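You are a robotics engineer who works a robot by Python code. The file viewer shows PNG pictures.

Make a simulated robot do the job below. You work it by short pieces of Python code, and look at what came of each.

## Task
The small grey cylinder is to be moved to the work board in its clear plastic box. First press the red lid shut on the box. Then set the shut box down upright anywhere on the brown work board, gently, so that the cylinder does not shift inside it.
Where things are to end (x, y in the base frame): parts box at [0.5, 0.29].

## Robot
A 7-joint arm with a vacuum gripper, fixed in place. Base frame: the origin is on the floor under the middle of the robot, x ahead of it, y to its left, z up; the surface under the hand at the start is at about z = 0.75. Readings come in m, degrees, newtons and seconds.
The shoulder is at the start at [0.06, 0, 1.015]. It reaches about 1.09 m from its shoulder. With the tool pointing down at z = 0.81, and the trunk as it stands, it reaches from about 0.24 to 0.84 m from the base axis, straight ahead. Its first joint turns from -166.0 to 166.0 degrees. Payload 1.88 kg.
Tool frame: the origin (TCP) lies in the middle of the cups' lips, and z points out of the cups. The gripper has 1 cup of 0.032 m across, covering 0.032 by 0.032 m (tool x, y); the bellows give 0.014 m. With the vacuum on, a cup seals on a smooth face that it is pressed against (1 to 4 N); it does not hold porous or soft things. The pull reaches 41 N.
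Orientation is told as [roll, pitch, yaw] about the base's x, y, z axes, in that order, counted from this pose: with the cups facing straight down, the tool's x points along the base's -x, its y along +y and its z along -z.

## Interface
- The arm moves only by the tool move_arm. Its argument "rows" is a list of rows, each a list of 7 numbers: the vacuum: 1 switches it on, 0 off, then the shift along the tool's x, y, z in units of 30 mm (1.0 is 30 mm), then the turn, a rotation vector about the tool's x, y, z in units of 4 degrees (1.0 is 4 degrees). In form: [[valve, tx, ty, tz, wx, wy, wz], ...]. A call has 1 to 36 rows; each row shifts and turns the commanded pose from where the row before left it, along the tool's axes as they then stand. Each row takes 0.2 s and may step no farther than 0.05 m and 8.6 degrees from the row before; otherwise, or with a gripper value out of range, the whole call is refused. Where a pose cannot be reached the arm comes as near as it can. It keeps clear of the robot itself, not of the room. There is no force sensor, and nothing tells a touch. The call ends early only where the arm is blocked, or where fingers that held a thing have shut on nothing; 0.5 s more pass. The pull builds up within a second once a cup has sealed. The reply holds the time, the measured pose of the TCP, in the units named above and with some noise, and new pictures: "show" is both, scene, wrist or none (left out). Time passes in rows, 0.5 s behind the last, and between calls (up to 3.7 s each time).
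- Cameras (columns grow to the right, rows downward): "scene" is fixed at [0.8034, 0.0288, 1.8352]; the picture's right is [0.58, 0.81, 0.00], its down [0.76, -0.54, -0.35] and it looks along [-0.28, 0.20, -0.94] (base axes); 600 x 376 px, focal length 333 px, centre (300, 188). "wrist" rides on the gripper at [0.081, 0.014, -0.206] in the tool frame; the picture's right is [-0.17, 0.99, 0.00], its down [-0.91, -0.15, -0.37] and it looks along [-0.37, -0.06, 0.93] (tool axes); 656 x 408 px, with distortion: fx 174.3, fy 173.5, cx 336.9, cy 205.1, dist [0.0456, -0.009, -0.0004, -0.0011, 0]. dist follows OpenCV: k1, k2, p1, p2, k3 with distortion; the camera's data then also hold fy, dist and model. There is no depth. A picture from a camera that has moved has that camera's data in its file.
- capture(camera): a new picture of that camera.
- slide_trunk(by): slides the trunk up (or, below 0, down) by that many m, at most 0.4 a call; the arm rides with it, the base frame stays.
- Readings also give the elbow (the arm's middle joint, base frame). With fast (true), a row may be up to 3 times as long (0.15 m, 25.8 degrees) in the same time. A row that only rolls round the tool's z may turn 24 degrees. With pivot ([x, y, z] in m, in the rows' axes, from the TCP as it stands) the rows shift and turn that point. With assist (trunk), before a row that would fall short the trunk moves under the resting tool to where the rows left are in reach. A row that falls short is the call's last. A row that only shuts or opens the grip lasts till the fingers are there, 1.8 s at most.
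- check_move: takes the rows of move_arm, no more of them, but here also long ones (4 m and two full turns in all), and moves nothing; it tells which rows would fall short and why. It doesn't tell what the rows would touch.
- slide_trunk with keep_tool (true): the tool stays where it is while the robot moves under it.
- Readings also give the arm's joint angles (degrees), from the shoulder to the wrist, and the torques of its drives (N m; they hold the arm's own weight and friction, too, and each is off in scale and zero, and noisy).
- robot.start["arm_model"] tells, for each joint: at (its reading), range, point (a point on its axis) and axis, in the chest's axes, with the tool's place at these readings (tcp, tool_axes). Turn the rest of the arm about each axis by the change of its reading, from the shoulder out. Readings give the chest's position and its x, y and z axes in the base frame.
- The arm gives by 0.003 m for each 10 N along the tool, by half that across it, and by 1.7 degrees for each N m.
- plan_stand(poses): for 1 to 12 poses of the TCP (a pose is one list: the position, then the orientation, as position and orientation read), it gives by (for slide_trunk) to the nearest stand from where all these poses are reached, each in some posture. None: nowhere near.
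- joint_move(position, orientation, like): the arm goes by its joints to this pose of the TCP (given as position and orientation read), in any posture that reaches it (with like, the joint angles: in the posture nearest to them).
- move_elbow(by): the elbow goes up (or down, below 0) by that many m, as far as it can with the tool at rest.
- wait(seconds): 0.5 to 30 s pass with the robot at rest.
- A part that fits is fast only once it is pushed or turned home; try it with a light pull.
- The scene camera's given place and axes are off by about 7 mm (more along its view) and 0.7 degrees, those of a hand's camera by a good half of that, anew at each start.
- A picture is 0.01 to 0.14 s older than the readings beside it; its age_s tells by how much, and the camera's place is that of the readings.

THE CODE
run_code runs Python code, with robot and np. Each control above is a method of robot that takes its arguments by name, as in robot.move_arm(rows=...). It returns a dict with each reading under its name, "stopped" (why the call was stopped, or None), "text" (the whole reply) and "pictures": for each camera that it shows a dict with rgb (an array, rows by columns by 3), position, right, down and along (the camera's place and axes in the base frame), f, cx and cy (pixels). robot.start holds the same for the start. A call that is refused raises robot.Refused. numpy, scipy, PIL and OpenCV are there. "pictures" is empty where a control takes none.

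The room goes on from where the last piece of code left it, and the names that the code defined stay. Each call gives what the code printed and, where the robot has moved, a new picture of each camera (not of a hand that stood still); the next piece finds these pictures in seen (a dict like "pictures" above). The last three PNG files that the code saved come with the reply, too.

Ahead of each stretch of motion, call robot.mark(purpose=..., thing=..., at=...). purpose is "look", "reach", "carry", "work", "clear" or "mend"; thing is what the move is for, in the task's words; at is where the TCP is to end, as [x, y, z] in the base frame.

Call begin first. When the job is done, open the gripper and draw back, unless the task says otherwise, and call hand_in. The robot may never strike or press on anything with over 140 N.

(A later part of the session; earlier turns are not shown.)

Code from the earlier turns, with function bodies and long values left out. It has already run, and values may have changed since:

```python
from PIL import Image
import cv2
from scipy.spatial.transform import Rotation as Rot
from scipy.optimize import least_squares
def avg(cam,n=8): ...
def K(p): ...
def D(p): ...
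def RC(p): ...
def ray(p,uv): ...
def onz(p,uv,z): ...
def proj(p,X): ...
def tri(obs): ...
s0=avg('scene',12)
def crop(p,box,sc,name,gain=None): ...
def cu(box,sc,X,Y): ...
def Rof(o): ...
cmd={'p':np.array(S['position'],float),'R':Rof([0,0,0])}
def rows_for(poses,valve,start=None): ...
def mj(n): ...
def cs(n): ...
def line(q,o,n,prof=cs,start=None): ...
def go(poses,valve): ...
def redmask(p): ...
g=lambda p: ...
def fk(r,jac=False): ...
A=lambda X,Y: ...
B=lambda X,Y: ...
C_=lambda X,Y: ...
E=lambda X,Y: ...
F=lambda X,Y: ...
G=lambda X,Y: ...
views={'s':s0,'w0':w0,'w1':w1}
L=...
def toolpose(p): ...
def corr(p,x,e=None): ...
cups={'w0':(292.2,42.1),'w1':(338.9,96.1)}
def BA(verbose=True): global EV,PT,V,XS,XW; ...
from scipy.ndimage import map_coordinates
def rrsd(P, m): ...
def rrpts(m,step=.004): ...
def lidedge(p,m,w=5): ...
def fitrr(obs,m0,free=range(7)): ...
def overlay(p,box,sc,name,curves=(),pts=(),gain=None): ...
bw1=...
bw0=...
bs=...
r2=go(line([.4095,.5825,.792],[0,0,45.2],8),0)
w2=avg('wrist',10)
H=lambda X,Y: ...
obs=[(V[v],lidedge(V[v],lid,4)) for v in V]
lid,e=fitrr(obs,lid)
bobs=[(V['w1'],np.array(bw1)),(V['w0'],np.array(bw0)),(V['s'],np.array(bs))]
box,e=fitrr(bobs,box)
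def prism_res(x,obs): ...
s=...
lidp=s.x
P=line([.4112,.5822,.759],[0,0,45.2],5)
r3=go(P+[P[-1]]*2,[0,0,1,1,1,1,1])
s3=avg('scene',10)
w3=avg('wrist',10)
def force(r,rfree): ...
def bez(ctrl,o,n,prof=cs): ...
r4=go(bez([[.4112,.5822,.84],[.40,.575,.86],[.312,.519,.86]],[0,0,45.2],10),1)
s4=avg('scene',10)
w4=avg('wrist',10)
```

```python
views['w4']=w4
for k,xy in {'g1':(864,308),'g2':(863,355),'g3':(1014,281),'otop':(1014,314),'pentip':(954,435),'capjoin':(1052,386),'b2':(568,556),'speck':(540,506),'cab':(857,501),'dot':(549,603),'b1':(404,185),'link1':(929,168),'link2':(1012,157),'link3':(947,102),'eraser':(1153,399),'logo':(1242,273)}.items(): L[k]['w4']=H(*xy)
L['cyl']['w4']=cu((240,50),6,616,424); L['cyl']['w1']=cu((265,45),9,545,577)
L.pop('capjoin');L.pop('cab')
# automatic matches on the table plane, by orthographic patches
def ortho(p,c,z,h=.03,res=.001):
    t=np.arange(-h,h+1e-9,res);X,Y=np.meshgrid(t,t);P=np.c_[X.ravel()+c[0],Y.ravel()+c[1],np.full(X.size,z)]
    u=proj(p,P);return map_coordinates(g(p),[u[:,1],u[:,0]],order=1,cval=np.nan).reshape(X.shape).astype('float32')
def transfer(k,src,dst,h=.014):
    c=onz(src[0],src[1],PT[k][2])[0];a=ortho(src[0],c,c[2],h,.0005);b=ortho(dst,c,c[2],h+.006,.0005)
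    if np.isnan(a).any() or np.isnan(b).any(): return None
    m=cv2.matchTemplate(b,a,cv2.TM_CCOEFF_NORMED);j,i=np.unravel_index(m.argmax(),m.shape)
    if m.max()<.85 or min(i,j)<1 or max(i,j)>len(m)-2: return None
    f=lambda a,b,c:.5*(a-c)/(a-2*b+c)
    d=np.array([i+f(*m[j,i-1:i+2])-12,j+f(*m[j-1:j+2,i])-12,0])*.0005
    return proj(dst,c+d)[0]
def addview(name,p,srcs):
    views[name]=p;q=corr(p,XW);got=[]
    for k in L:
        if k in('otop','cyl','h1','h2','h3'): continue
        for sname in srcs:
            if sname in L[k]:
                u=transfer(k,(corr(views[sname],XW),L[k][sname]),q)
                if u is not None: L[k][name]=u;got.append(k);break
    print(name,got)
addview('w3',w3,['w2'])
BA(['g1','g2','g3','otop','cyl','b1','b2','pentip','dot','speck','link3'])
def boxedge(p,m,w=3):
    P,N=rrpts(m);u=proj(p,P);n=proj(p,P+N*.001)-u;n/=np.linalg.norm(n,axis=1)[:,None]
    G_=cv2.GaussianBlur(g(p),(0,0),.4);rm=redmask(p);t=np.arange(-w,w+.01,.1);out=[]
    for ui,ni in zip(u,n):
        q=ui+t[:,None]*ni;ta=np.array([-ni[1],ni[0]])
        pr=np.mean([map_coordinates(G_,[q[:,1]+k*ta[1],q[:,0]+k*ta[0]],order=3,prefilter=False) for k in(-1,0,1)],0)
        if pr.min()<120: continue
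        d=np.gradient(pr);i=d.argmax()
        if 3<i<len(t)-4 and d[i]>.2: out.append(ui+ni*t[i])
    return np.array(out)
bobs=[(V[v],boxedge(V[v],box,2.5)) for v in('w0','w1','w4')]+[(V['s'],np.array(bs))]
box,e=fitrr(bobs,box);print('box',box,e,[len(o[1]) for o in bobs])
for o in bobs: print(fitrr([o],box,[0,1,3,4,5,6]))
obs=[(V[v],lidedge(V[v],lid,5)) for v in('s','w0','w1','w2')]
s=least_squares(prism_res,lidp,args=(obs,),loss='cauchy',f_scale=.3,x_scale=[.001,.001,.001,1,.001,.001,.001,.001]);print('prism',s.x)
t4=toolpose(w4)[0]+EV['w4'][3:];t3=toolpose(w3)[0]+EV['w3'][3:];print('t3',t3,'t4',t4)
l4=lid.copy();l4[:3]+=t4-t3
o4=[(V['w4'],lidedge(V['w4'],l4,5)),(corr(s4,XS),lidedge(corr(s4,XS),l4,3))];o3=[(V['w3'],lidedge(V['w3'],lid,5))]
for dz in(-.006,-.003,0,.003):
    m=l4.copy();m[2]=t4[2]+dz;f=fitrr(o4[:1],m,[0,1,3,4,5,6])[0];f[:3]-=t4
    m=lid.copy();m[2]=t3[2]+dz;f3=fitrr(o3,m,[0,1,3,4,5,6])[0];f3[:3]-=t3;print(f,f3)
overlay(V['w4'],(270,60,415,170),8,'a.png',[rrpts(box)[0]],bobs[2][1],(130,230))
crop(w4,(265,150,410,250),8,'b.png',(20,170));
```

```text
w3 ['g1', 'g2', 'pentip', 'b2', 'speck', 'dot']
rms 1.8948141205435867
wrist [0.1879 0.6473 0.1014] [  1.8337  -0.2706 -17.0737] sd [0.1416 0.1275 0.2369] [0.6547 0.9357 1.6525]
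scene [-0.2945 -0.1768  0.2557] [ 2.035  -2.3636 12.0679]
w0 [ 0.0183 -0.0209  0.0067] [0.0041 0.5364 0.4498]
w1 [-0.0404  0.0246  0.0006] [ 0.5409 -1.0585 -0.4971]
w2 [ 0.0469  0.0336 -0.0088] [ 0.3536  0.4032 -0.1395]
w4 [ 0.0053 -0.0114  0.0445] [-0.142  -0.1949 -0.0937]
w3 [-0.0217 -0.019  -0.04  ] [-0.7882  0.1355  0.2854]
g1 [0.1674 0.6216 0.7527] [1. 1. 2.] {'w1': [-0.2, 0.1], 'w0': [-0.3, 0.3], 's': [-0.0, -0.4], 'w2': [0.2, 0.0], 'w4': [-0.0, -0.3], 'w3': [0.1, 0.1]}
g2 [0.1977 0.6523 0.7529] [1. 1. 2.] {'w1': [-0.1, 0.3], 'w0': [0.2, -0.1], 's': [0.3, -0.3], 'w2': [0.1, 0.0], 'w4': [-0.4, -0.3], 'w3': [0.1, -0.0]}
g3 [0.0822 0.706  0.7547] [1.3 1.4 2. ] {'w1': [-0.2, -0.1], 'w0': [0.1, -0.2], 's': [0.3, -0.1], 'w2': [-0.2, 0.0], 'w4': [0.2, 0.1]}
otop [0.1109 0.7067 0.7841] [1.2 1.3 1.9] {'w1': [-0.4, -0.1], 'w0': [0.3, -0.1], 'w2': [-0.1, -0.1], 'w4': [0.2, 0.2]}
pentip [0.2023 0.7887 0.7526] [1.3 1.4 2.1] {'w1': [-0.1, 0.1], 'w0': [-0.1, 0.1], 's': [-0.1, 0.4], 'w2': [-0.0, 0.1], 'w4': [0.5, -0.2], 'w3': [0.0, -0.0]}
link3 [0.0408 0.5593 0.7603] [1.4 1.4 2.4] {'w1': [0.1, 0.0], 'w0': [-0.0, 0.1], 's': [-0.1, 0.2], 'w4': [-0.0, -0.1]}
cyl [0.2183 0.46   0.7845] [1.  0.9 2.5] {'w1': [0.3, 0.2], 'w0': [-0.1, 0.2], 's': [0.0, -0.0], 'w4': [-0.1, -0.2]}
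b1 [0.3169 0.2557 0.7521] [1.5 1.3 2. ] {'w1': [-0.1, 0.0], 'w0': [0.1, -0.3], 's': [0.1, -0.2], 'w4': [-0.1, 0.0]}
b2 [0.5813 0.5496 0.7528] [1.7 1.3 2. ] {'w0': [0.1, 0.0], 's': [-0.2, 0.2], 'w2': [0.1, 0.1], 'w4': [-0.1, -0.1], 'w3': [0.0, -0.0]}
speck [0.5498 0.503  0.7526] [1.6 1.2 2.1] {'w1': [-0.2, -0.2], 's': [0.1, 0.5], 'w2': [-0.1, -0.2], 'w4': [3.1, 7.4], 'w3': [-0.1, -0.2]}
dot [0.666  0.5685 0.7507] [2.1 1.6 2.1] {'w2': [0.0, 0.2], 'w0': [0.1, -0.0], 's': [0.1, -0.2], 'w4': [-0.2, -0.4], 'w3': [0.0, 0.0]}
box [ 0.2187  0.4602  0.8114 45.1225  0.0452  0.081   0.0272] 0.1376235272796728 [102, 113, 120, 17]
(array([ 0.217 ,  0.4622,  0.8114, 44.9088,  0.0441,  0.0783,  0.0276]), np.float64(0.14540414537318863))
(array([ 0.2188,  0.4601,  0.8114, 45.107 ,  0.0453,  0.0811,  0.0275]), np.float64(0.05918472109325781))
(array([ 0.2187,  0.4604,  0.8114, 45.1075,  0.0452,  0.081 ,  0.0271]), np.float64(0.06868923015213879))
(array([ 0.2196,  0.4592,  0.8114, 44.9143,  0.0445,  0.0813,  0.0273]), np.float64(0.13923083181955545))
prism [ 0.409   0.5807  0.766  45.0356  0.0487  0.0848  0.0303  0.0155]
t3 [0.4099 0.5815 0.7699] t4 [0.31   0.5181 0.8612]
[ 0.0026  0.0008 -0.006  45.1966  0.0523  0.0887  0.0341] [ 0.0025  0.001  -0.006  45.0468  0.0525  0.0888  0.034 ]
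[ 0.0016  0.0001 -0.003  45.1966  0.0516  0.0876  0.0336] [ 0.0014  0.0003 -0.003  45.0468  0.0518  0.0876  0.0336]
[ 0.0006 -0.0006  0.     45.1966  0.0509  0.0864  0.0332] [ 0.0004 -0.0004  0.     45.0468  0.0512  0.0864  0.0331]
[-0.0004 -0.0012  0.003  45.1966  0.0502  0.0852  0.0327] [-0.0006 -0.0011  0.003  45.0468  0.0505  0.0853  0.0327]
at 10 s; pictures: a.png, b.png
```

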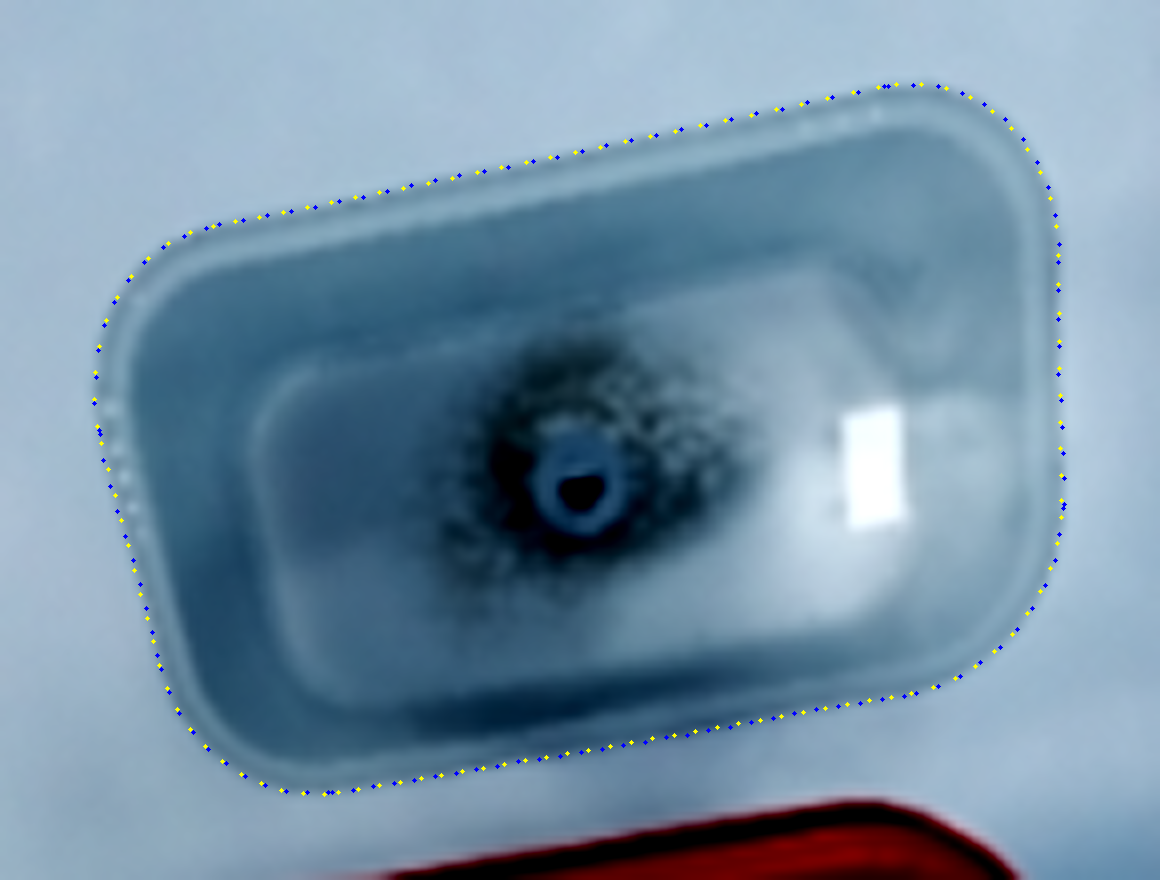

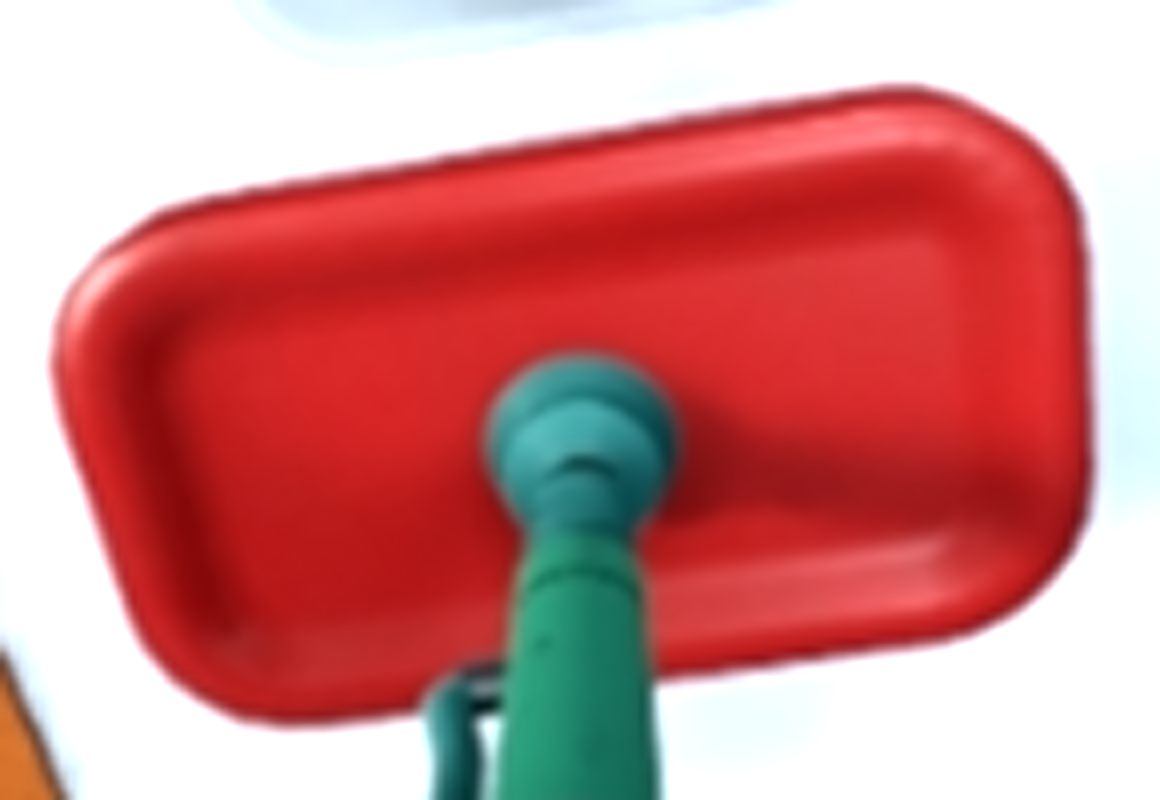

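```python
L['speck'].pop('w4')
robot.mark(purpose='carry',thing='red lid',at=[.219,.461,.815])
r5=go(bez([[.25,.480,.86],[.2205,.4622,.86],[.2205,.4622,.838]],[0,0,45.15],8),1)
s5=avg('scene',10); w5=avg('wrist',10)
print(toolpose(w5)[0],fk(r5))
addview('w5',w5,['w4','w1']);BA(['g1','b1','cyl','dot'])
bobs=[(V[v],boxedge(V[v],box,2.5)) for v in('w1','w4')]+[(V['s'],np.array(bs))]
box,e=fitrr(bobs,box);print('box',box,e)
t5=toolpose(w5)[0]+EV['w5'][3:];print('t5',t5)
l5=lid.copy();l5[:3]=t5
o5=[(V['w5'],lidedge(V['w5'],l5,5)),(corr(s5,XS),lidedge(corr(s5,XS),l5,3))]
print(fitrr(o5[:1],l5,[0,1,3,4,5,6]),fitrr(o5,l5))
overlay(V['w5'],(260,130,420,260),7,'a.png',[rrpts(box)[0]])
overlay(corr(s5,XS),(270,65,340,140),13,'b.png',[rrpts(box)[0]]);
```

```text
cmd [0.2205 0.4622 0.838 ]
time: 11.6
position: [0.2206, 0.4609, 0.8379]
orientation: [0.1, 0.0, 45.3]
joint angles: [-70.6, 13.8, 13.3, 103.7, -15.0, 57.4, 9.8]
joint torques: [0.47, 2.51, 3.38, 5.2, 0.05, 0.02, -0.15]
elbow: [0.1197, 0.1637, 1.3669]
joints allow a turn about the tool's z of: [160.0, -180.0]
trunk travel left (down, up): [-0.458, 0.132]
chest position: [-0.0002, 0.0, 1.0149]
chest axes: [[1.0, 0.0, 0.0006], [0.0, 1.0, -0.0003], [-0.0006, 0.0003, 1.0]] | stopped: None
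[0.2196 0.461  0.84  ] (array([0.2211, 0.4603, 0.841 ]), array([ 0.2536, -0.0063, 45.2875]))
w5 ['g1', 'g2', 'g3', 'pentip', 'eraser', 'link1', 'link2', 'link3', 'b1', 'logo', 'speck']
rms 0.5680628985984242
wrist [0.2048 0.657  0.0932] [  1.8753  -0.3901 -16.6218] sd [0.1245 0.1228 0.2031] [0.6402 0.8883 1.6213]
scene [-0.2618 -0.1808  0.2382] [ 2.0241 -3.3505 12.9152]
w0 [ 0.0181 -0.0211  0.0015] [0.0757 0.6658 0.3196]
w1 [-0.0506  0.0341 -0.0054] [ 0.5273 -1.0503 -0.3842]
w2 [0.0585 0.0397 0.0049] [ 0.3463  0.4968 -0.2489]
w4 [-0.017  -0.0105 -0.0026] [-0.117  -0.4151  0.0036]
w3 [-0.0166 -0.0225 -0.0317] [-0.6882  0.2199  0.232 ]
w5 [ 0.0157 -0.0122  0.0357] [-0.1437 -0.0757  0.0766]
g1 [0.1672 0.622  0.7515] [0.9 0.9 1.8] {'w1': [-0.1, 0.0], 'w0': [-0.2, 0.1], 's': [-0.0, -0.3], 'w2': [0.3, 0.0], 'w4': [0.1, -0.4], 'w3': [0.0, 0.1], 'w5': [-0.3, 0.2]}
cyl [0.2184 0.46   0.7847] [0.9 0.8 2.5] {'w1': [0.2, 0.1], 'w0': [-0.1, 0.1], 's': [-0.0, -0.0], 'w4': [-0.1, -0.2]}
b1 [0.3167 0.2557 0.7522] [1.3 1.2 1.9] {'w1': [-0.1, -0.1], 'w0': [0.1, -0.4], 's': [-0.0, -0.2], 'w4': [-0.2, 0.1], 'w5': [0.1, 0.1]}
dot [0.6659 0.5685 0.7506] [1.9 1.5 2.1] {'w2': [-0.0, 0.2], 'w0': [0.1, -0.1], 's': [0.1, -0.1], 'w4': [-0.0, -0.3], 'w3': [-0.0, -0.0]}
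box [ 0.2187  0.4601  0.8104 45.0721  0.0454  0.0812  0.0273] 0.08561902579629706
t5 [0.2195 0.4609 0.8401]
(array([ 0.2197,  0.4603,  0.8401, 45.1524,  0.0509,  0.0861,  0.0336]), np.float64(0.14205833829692666)) (array([ 0.2191,  0.4599,  0.8418, 45.0913,  0.0502,  0.0854,  0.0323]), np.float64(0.33927057947683553))
at 12 s; pictures: scene, wrist, a.png, b.png
```

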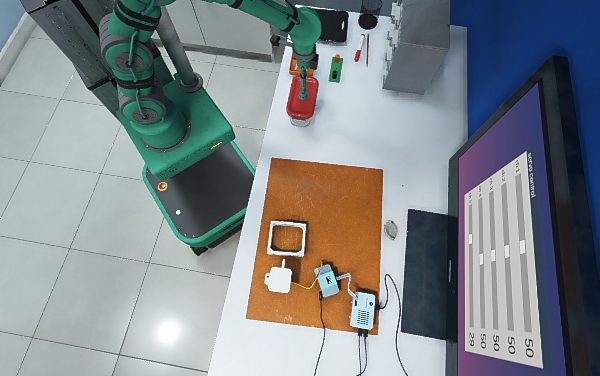

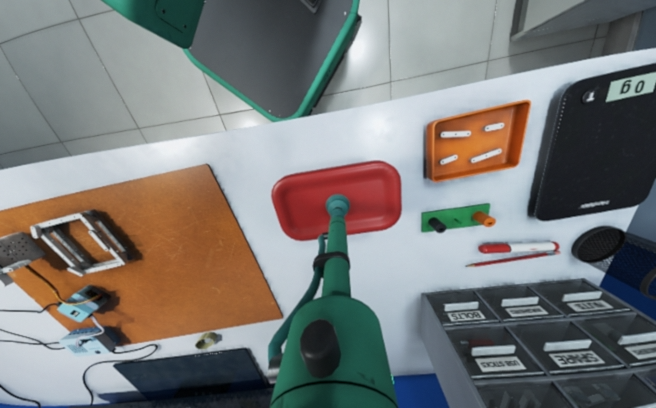

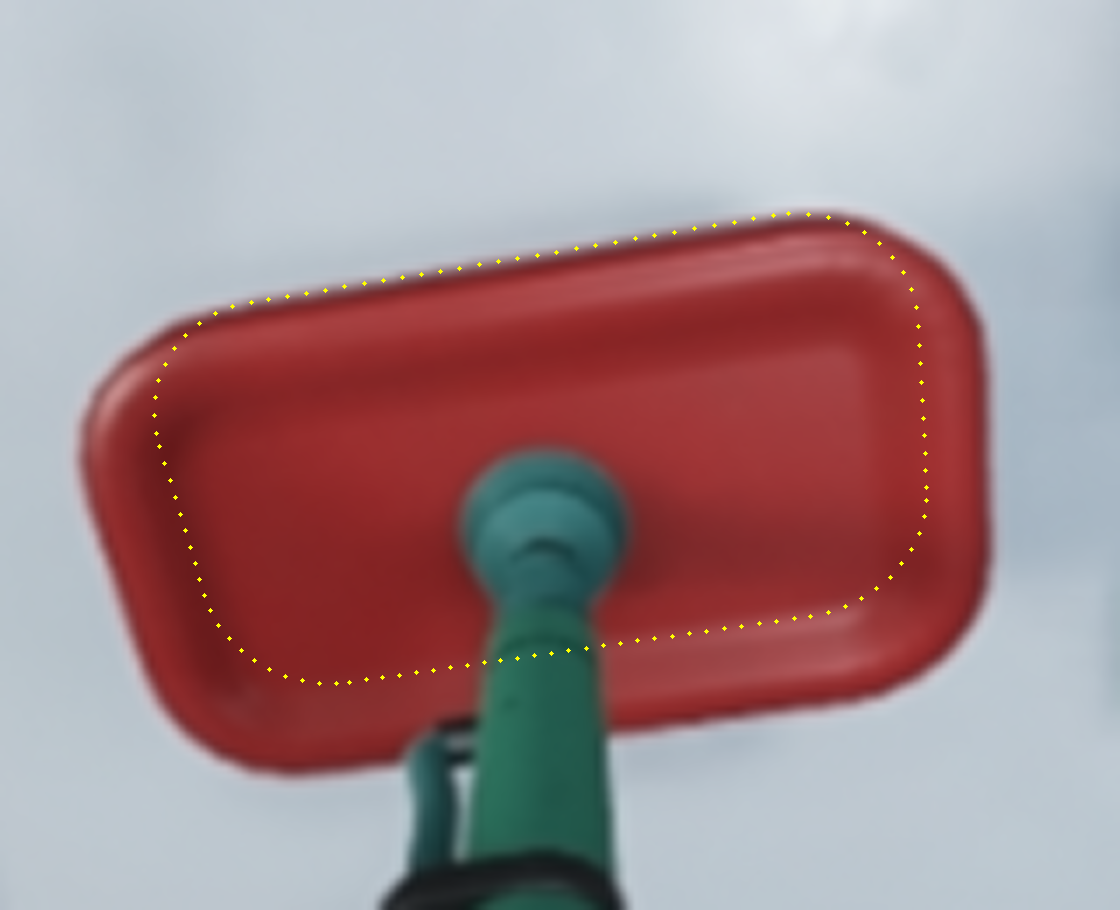

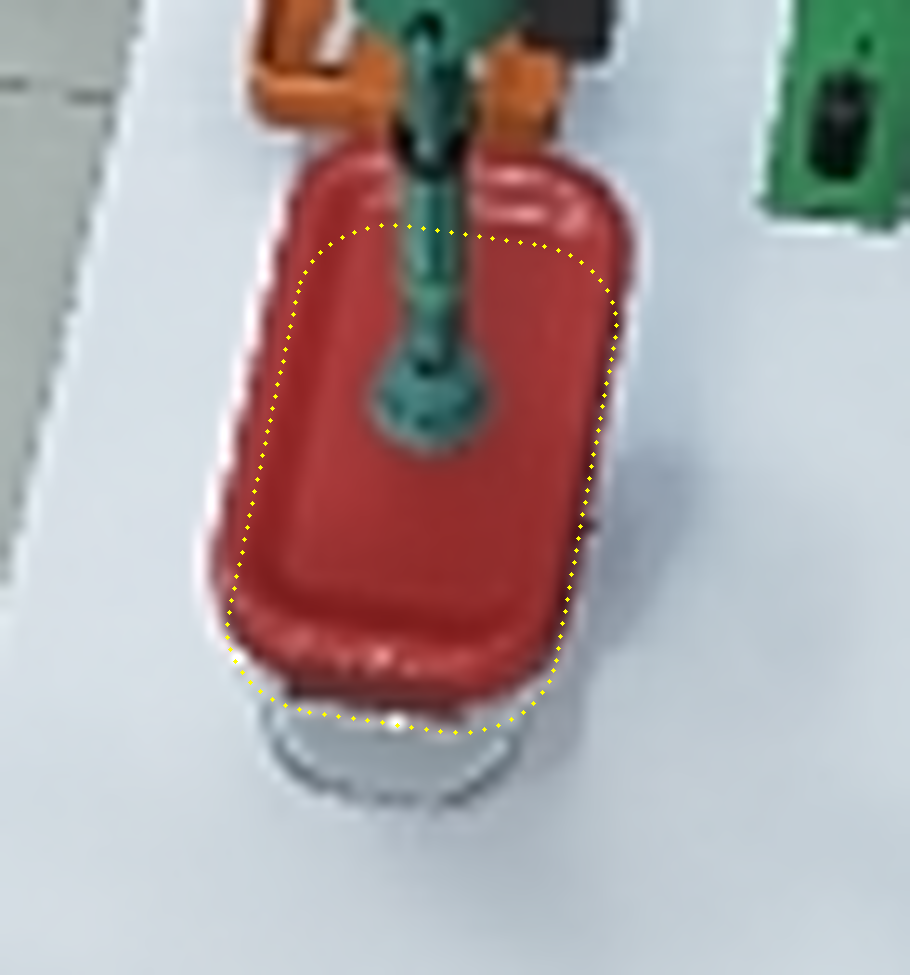

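```python
robot.mark(purpose='work',thing='red lid',at=[.219,.461,.809])
r6=go(line([.2199,.4621,.811],[0,0,45.1],6),1)
s6=avg('scene',10); w6=avg('wrist',10)
print(toolpose(w6)[0],fk(r6),force(r6,r5))
overlay(corr(w6,XW),(260,130,420,260),7,'a.png',[rrpts(box)[0]])
overlay(corr(s6,XS),(270,65,340,140),13,'b.png',[rrpts(box)[0]]);
```

```text
cmd [0.2199 0.4621 0.811 ]
time: 13.1
position: [0.2193, 0.4614, 0.8135]
orientation: [0.0, 0.0, 45.3]
joint angles: [-70.7, 15.3, 15.0, 103.9, -13.9, 53.4, 11.1]
joint torques: [0.05, 2.53, 3.42, 4.66, 0.14, 0.03, -0.19]
elbow: [0.1204, 0.1799, 1.3551]
joints allow a turn about the tool's z of: [160.0, -180.0]
trunk travel left (down, up): [-0.458, 0.132]
chest position: [-0.0002, 0.0, 1.0149]
chest axes: [[1.0, 0.0, 0.0006], [0.0, 1.0, -0.0003], [-0.0006, 0.0003, 1.0]] | stopped: None
[0.2199 0.4625 0.8131] (array([0.2206, 0.4603, 0.8141]), array([ 0.1602,  0.0051, 45.3334])) [ 0.4891 -1.1079  0.4757]
at 13 s; pictures: scene, wrist, a.png, b.png
```

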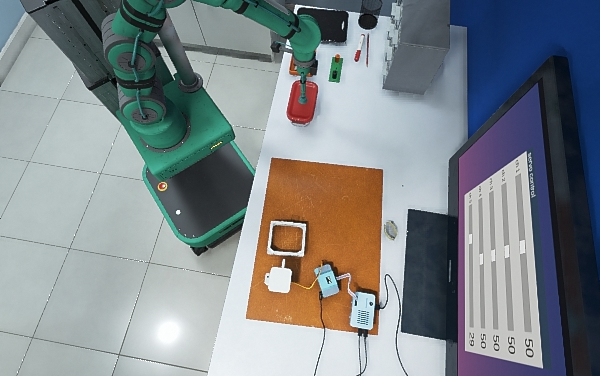

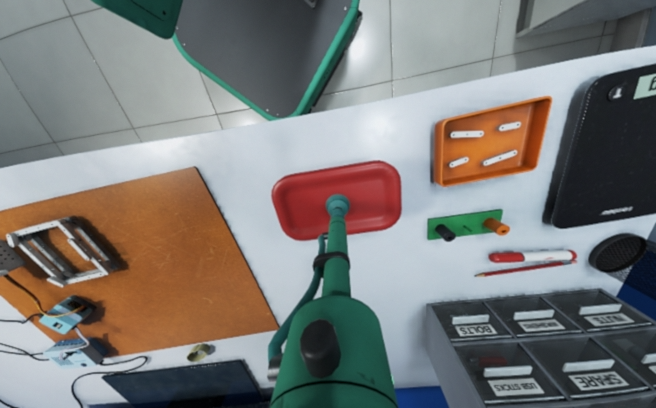

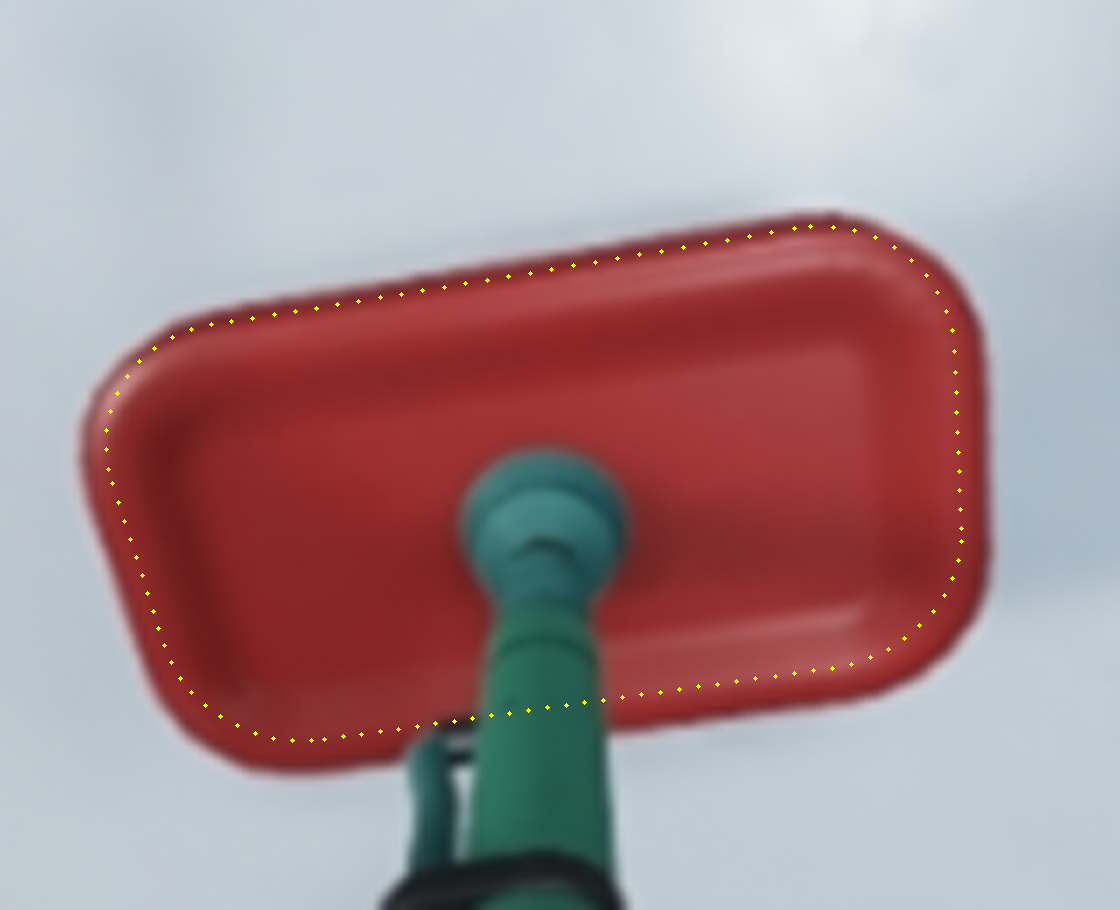

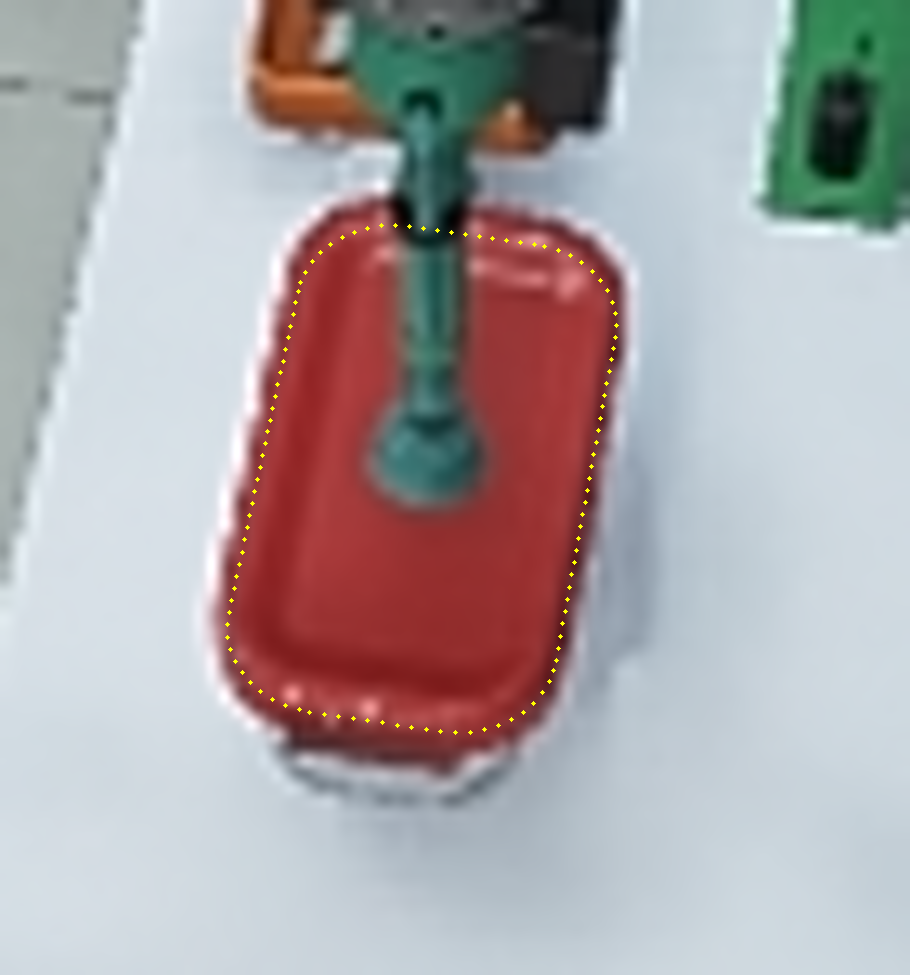

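```python
robot.mark(purpose='work',thing='red lid',at=[.219,.461,.807])
P=line([.2195,.4617,.794],[0,0,45.1],5)
r7=go(P+[P[-1]],1)
s7=avg('scene',10); w7=avg('wrist',10)
print(toolpose(w7)[0],fk(r7),force(r7,r5))
addview('w6',w6,['w5']);addview('w7',w7,['w6']);BA(['g1','b1'])
for v in('w5','w6','w7'): print(v,toolpose(views[v])[0]+EV[v][3:])
overlay(corr(w7,XW),(260,130,420,260),7,'a.png',[rrpts(box)[0]])
overlay(corr(s7,XS),(270,65,340,140),13,'b.png',[rrpts(box)[0]]);
```

```text
cmd [0.2195 0.4617 0.794 ]
time: 14.8
position: [0.2199, 0.4612, 0.8075]
orientation: [0.2, -0.4, 45.3]
joint angles: [-70.7, 15.5, 15.5, 103.9, -13.6, 52.2, 11.5]
joint torques: [-0.23, 14.01, 11.94, 9.23, 0.15, -1.11, 0.0]
elbow: [0.1227, 0.1787, 1.3552]
joints allow a turn about the tool's z of: [160.0, -180.0]
trunk travel left (down, up): [-0.458, 0.132]
chest position: [-0.0009, -0.0004, 1.0158]
chest axes: [[1.0, 0.0, 0.0011], [0.0, 1.0, 0.0009], [-0.0011, -0.0009, 1.0]] | stopped: None
[0.2188 0.4613 0.8087] (array([0.2207, 0.4613, 0.8102]), array([ 0.2846, -0.3594, 45.3196])) [-0.8244 -6.5614 25.7597]
w6 ['g1', 'g2', 'g3', 'pentip', 'eraser', 'link1', 'link2', 'link3', 'b1', 'logo', 'speck']
w7 ['g1', 'g2', 'g3', 'pentip', 'eraser', 'link1', 'link2', 'link3', 'b1', 'logo', 'speck']
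rms 0.6143149206255278
wrist [ 0.2116  0.6802 -0.042 ] [  1.9775  -0.508  -16.4777] sd [0.111  0.1216 0.1784] [0.6377 0.8532 1.599 ]
scene [-0.2914 -0.227   0.1339] [ 0.8004 -3.3359 14.1421]
w0 [ 0.0127 -0.0212  0.0018] [0.1081 0.9374 0.1208]
w1 [-0.0436  0.0299  0.0035] [ 0.5825 -1.005  -0.3367]
w2 [0.0753 0.0502 0.0165] [ 0.3234  0.6085 -0.3152]
w4 [-0.0114 -0.015  -0.0021] [-0.0323 -0.2856  0.0616]
w3 [-0.01   -0.0201 -0.0273] [-0.6332  0.3451  0.2469]
w5 [ 0.032  -0.0296  0.0273] [-0.0541  0.2274  0.1346]
w6 [-0.013   0.0024  0.0199] [-0.7586 -0.8606  0.2636]
w7 [-0.031   0.0107 -0.0421] [ 0.4363 -0.0858 -0.1775]
g1 [0.1674 0.6226 0.7514] [0.8 0.8 1.7] {'w1': [-0.1, 0.0], 'w0': [-0.2, -0.0], 's': [0.0, -0.3], 'w2': [0.3, -0.0], 'w4': [0.1, -0.4], 'w3': [-0.0, 0.1], 'w5': [-0.2, 0.1], 'w6': [-0.0, 0.0], 'w7': [-0.2, 0.1]}
b1 [0.3161 0.2559 0.7521] [1.1 1.  1.8] {'w1': [-0.2, -0.1], 'w0': [0.0, -0.4], 's': [-0.1, -0.1], 'w4': [-0.2, 0.1], 'w5': [0.0, 0.0], 'w6': [0.1, -0.0], 'w7': [0.1, 0.2]}
w5 [0.2195 0.4612 0.8401]
w6 [0.2192 0.4616 0.8134]
w7 [0.2192 0.4612 0.8086]
at 15 s; pictures: scene, wrist, a.png, b.png
```

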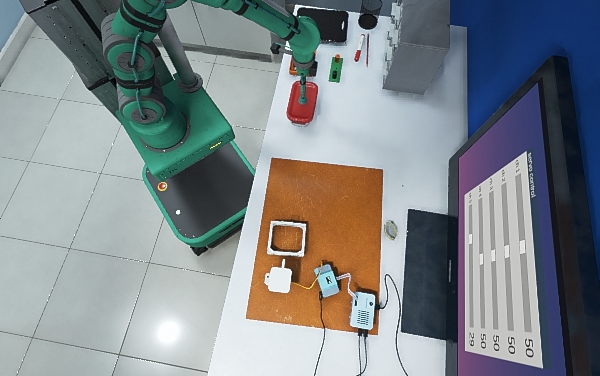

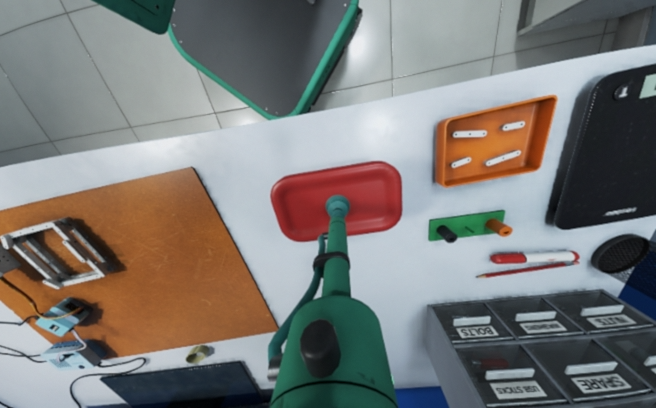

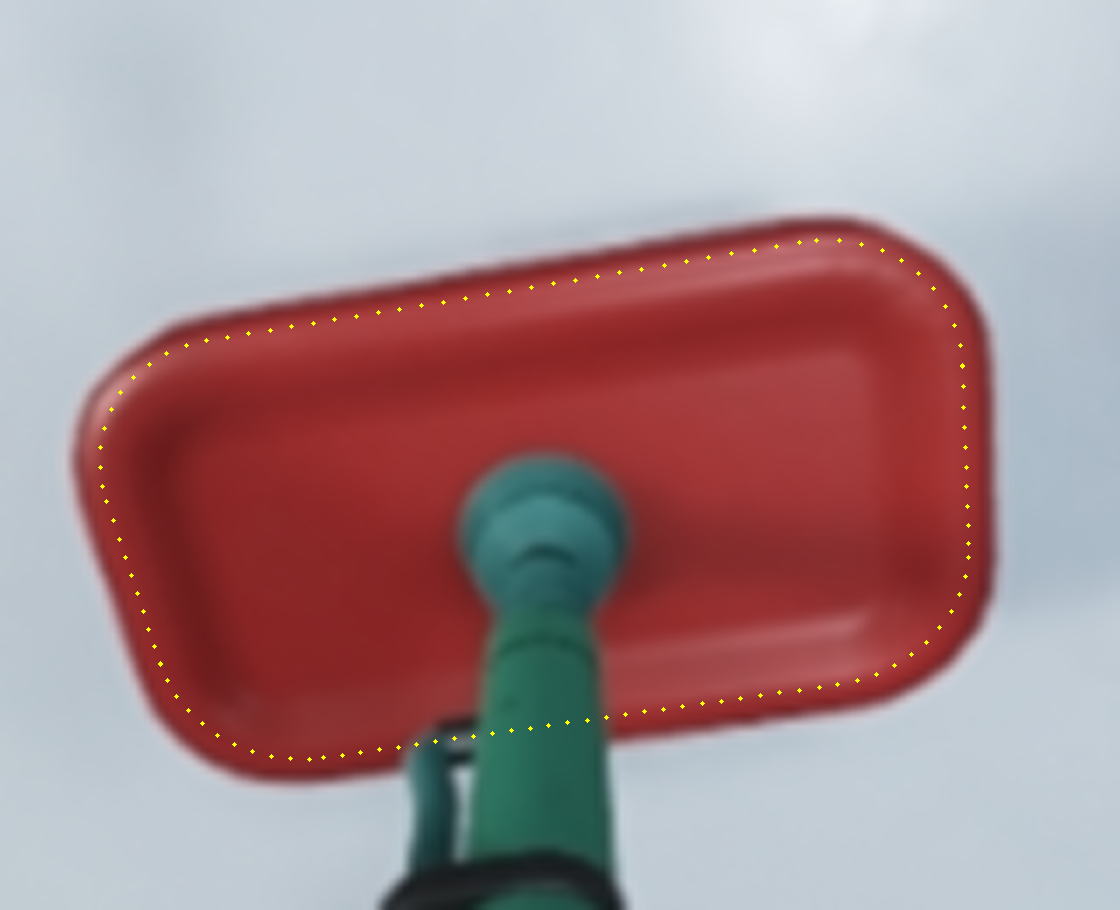

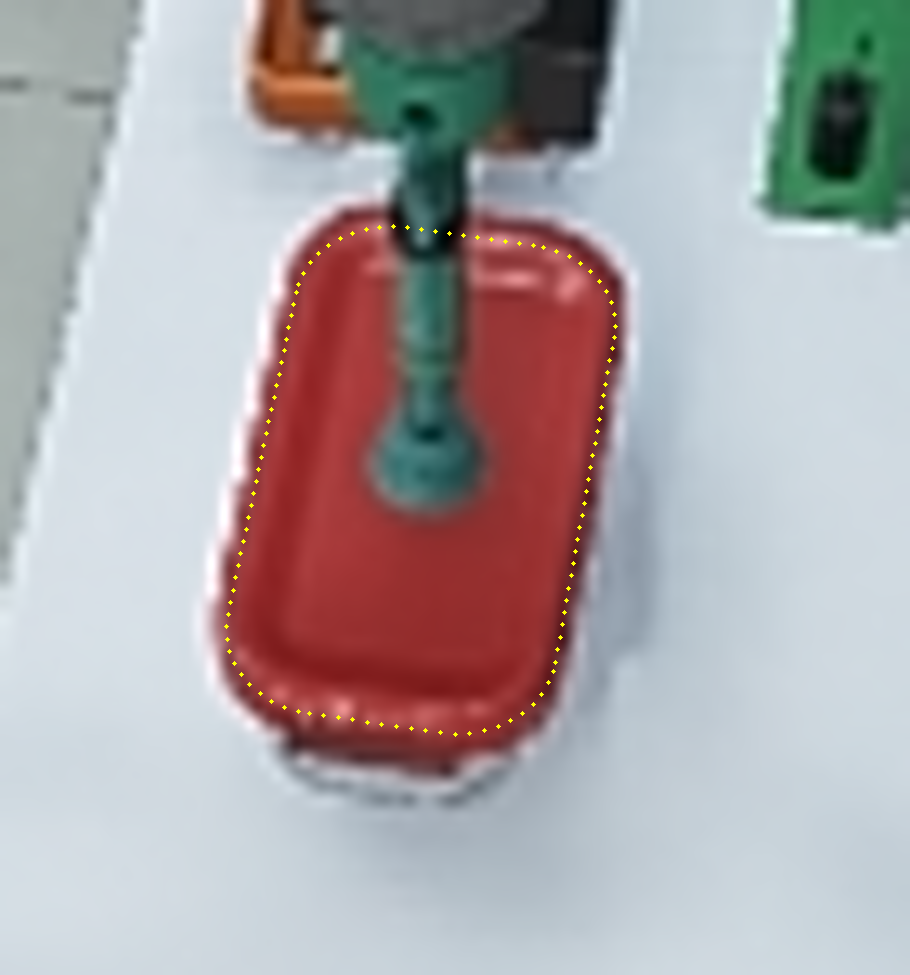

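```python
robot.mark(purpose='work',thing='red lid',at=[.219,.461,.806])
r8=go(line([.2195,.4617,.787],[0,0,45.1],3),1)
s8=avg('scene',10); w8=avg('wrist',10)
print(toolpose(w8)[0],fk(r8),force(r8,r5))
addview('w8',w8,['w7']);BA([])
lref=fitrr([(V['w5'],lidedge(V['w5'],l5,5))],l5,[0,1,3,4,5,6])[0]
for v in('w3','w5','w6','w7','w8'):
    t=toolpose(views[v])[0]+EV[v][3:];m=lref.copy();m[:3]=t
    print(v,t,fitrr([(V[v],lidedge(V[v],m,5))],m,[0,1,2,3])[0][:4])
Image.fromarray(np.hstack([crop(p,(282,75,324,132),9,None) for p in(s0,s6,s7,s8)])).save('b.png')
```

```text
cmd [0.2195 0.4617 0.787 ]
time: 15.8
position: [0.219, 0.4615, 0.8037]
orientation: [0.3, -0.4, 45.3]
joint angles: [-70.8, 15.8, 15.9, 103.9, -13.3, 51.4, 11.8]
joint torques: [-1.09, 16.36, 13.73, 10.16, 0.78, -1.45, -0.04]
elbow: [0.1229, 0.1801, 1.3509]
joints allow a turn about the tool's z of: [160.0, -180.0]
trunk travel left (down, up): [-0.458, 0.132]
chest position: [-0.0009, -0.0008, 1.0158]
chest axes: [[1.0, -0.0001, 0.0011], [0.0001, 1.0, 0.0013], [-0.0011, -0.0013, 1.0]] | stopped: None
[0.2195 0.4612 0.8037] (array([0.2196, 0.461 , 0.8048]), array([ 0.3303, -0.3318, 45.2983])) [ 0.5938 -8.4083 31.2743]
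w8 ['g1', 'g2', 'g3', 'pentip', 'eraser', 'link1', 'link2', 'link3', 'b1', 'logo', 'speck']
rms 0.634698749260743
wrist [ 0.2213  0.6874 -0.0451] [  2.0129  -0.5458 -16.3986] sd [0.1077 0.1213 0.1716] [0.6371 0.845  1.5935]
scene [-0.2746 -0.2306  0.1364] [ 0.7435 -3.6028 14.0341]
w0 [ 0.0126 -0.0212  0.0019] [0.1147 0.9532 0.0845]
w1 [-0.0446  0.028   0.0063] [ 0.6084 -1.0488 -0.3359]
w2 [0.0763 0.054  0.0217] [ 0.3179  0.6399 -0.3817]
w4 [-0.0153 -0.0144 -0.0015] [ 0.0119 -0.3297  0.0645]
w3 [-0.0102 -0.0161 -0.0235] [-0.6337  0.3859  0.1938]
w5 [ 0.0319 -0.0292  0.0252] [-0.0132  0.1862  0.1275]
w6 [-0.0136  0.0015  0.0172] [-0.7128 -0.9004  0.2607]
w7 [-0.0297  0.0102 -0.0456] [ 0.48   -0.1449 -0.1786]
w8 [ 0.004  -0.0055 -0.0046] [-0.179   0.1193  0.1566]
w3 [0.4101 0.5817 0.7698] [ 0.4102  0.5811  0.7705 44.9574]
w5 [0.2196 0.4612 0.8401] [ 0.2198  0.4606  0.84   44.9861]
w6 [0.2192 0.4616 0.8134] [ 0.2194  0.461   0.8128 45.0239]
w7 [0.2193 0.4612 0.8085] [ 0.2195  0.4604  0.8115 44.8888]
w8 [0.2193 0.4613 0.8039] [ 0.2196  0.4607  0.8114 44.9164]
at 16 s; pictures: scene, wrist, b.png
```

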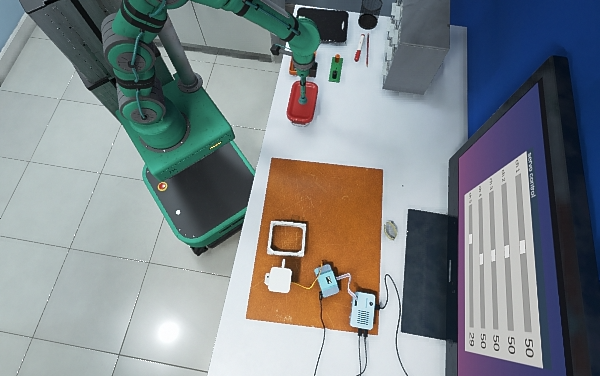

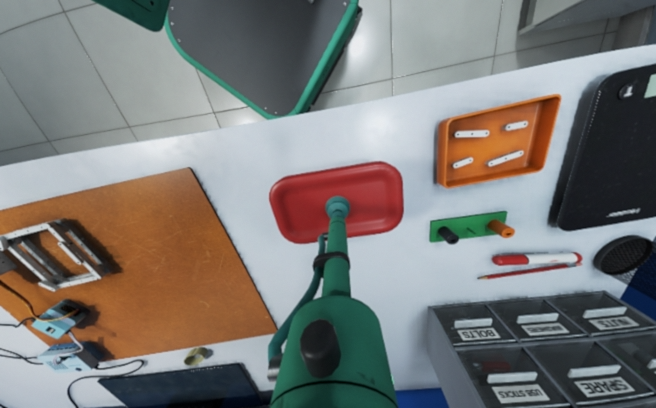

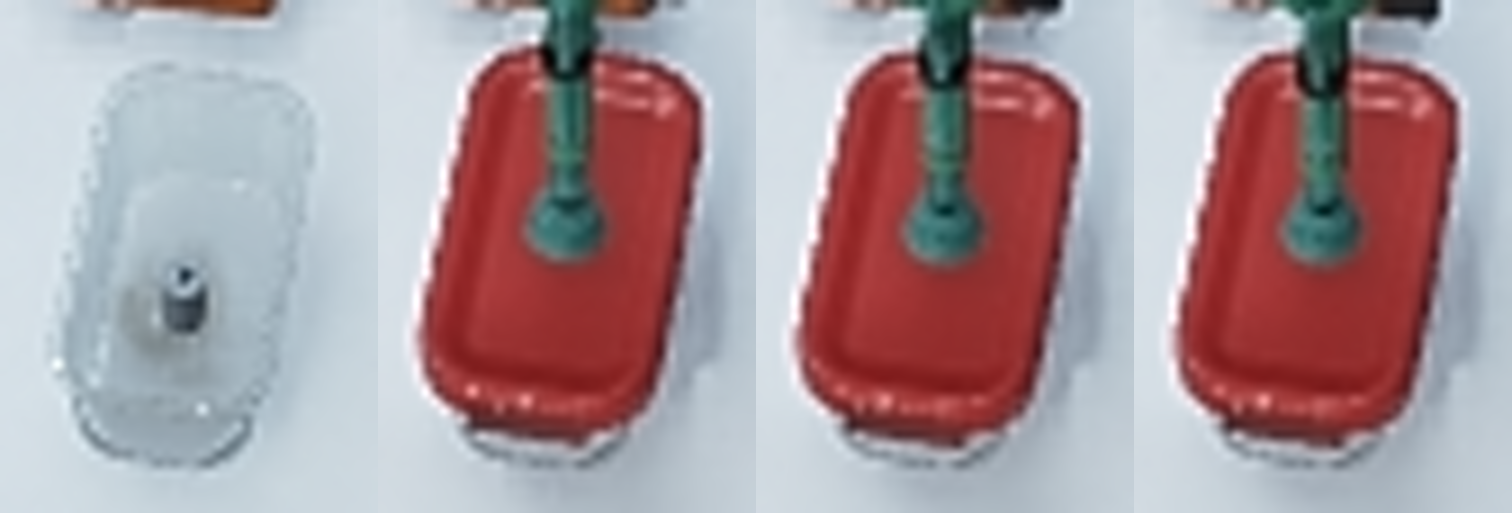

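```python
robot.mark(purpose='work',thing='red lid',at=[.219,.461,.827])
r9=go(line([.2195,.4617,.825],[0,0,45.1],9),1)
s9=avg('scene',10); w9=avg('wrist',10)
print(toolpose(w9)[0],fk(r9),force(r9,r5))
addview('w9',w9,['w6']);BA([])
t=toolpose(w9)[0]+EV['w9'][3:];m=lref.copy();m[:3]=t
print(t,fitrr([(V['w9'],lidedge(V['w9'],m,5))],m,[0,1,2,3])[0][:4])
Image.fromarray(np.hstack([crop(p,(282,72,324,132),9,None) for p in(s0,s5,s8,s9)])).save('b.png')
```

```text
cmd [0.2195 0.4617 0.825 ]
time: 17.9
position: [0.2195, 0.4611, 0.8279]
orientation: [0.1, 0.1, 45.3]
joint angles: [-70.7, 14.1, 14.5, 103.7, -14.5, 55.7, 10.4]
joint torques: [0.5, 2.26, 3.36, 4.23, 0.05, 0.16, -0.15]
elbow: [0.1202, 0.1684, 1.3607]
joints allow a turn about the tool's z of: [160.0, -180.0]
trunk travel left (down, up): [-0.458, 0.132]
chest position: [-0.0008, 0.0003, 1.0145]
chest axes: [[1.0, 0.0, 0.0006], [0.0, 1.0, -0.0003], [-0.0006, 0.0003, 1.0]] | stopped: None
[0.2193 0.4608 0.8289] (array([0.2194, 0.4598, 0.8289]), array([ 0.2078,  0.0592, 45.3004])) [-0.2908 -0.9658 -0.0105]
w9 ['g1', 'g2', 'g3', 'pentip', 'eraser', 'link1', 'link2', 'link3', 'b1', 'logo', 'speck']
rms 0.6204135683149825
wrist [ 0.2216  0.6887 -0.0617] [  2.0081  -0.5611 -16.3417] sd [0.1055 0.1208 0.1674] [0.6355 0.8394 1.5891]
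scene [-0.2695 -0.241   0.1199] [ 0.5019 -3.9396 14.5044]
w0 [ 0.0108 -0.0201  0.0024] [0.0869 1.0088 0.0855]
w1 [-0.0449  0.0353  0.0056] [ 0.5777 -0.9941 -0.317 ]
w2 [0.0797 0.0559 0.0228] [ 0.3183  0.6424 -0.3675]
w4 [-0.0163 -0.0081 -0.0008] [-0.0154 -0.2787  0.093 ]
w3 [-0.0088 -0.0159 -0.0224] [-0.6084  0.3854  0.2235]
w5 [ 0.0335 -0.0243  0.0315] [-0.0537  0.2479  0.1694]
w6 [-0.0116  0.0104  0.0244] [-0.7656 -0.8194  0.3022]
w7 [-0.0273  0.0188 -0.0384] [ 0.4266 -0.0717 -0.1347]
w8 [0.0076 0.0035 0.0027] [-0.2336  0.1867  0.1966]
w9 [-0.0102 -0.0481 -0.0303] [ 0.2482 -0.3817 -0.2568]
[0.2195 0.4604 0.8286] [ 0.2197  0.46    0.8366 44.9487]
at 18 s; pictures: scene, wrist, b.png
```

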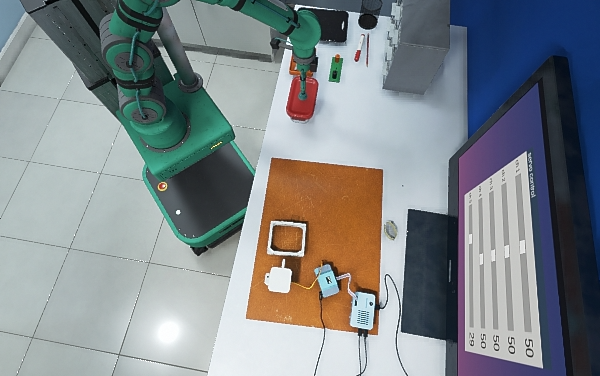

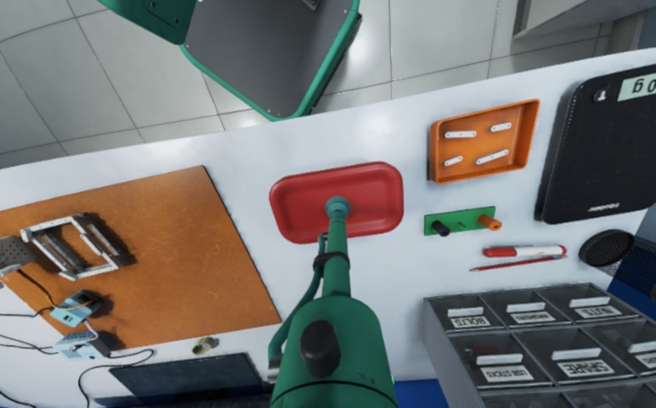

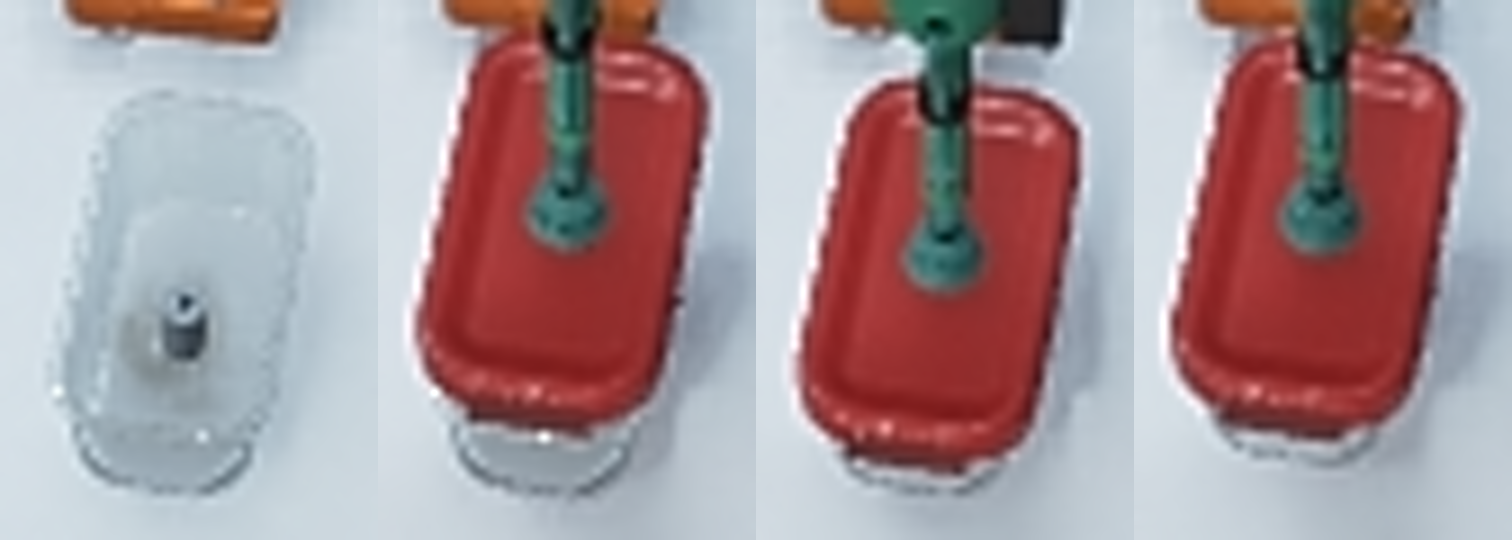

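```python
tg=np.array([.5,.29,.753,45,.051,.088,.033]);tg2=tg.copy();tg2[2]=.815
overlay(corr(s9,XS),(250,140,390,270),7,'a.png',[rrpts(tg)[0],rrpts(tg2)[0]])
overlay(V['w4'],(0,80,300,330),4,'b.png',[rrpts(tg)[0]])
for nm,o in {'fr top NE':[(V['s'],G(382,421)),(V['w1'],C_(590,541)),(V['w4'],H(234,421))],'fr top NW':[(V['s'],G(204,406)),(V['w1'],C_(418,386)),(V['w4'],H(137,297))]}.items(): 
    X,e=tri(o);print(nm,X,e,'gap',rrsd(X[None],tg))
print({k:PT[k] for k in('b1','b2','b4','speck','dot')})
```

```text
fr top NE [0.5885 0.2109 0.7754] [array([-0.3, -0. ]), array([-0.1,  0.6]), array([ 0.6, -0.2])] gap [0.0305]
fr top NW [0.5147 0.1241 0.7741] [array([0.3, 0.1]), array([-0.6, -0.1]), array([ 0.3, -0.3])] gap [0.0818]
{'b1': array([0.316 , 0.2559, 0.7521]), 'b2': array([0.5807, 0.5492, 0.7529]), 'b4': array([ 0.7147, -0.1013,  0.7528]), 'speck': array([0.5485, 0.5037, 0.7536]), 'dot': array([0.6657, 0.5679, 0.7506])}
at 18 s; pictures: a.png, b.png
```

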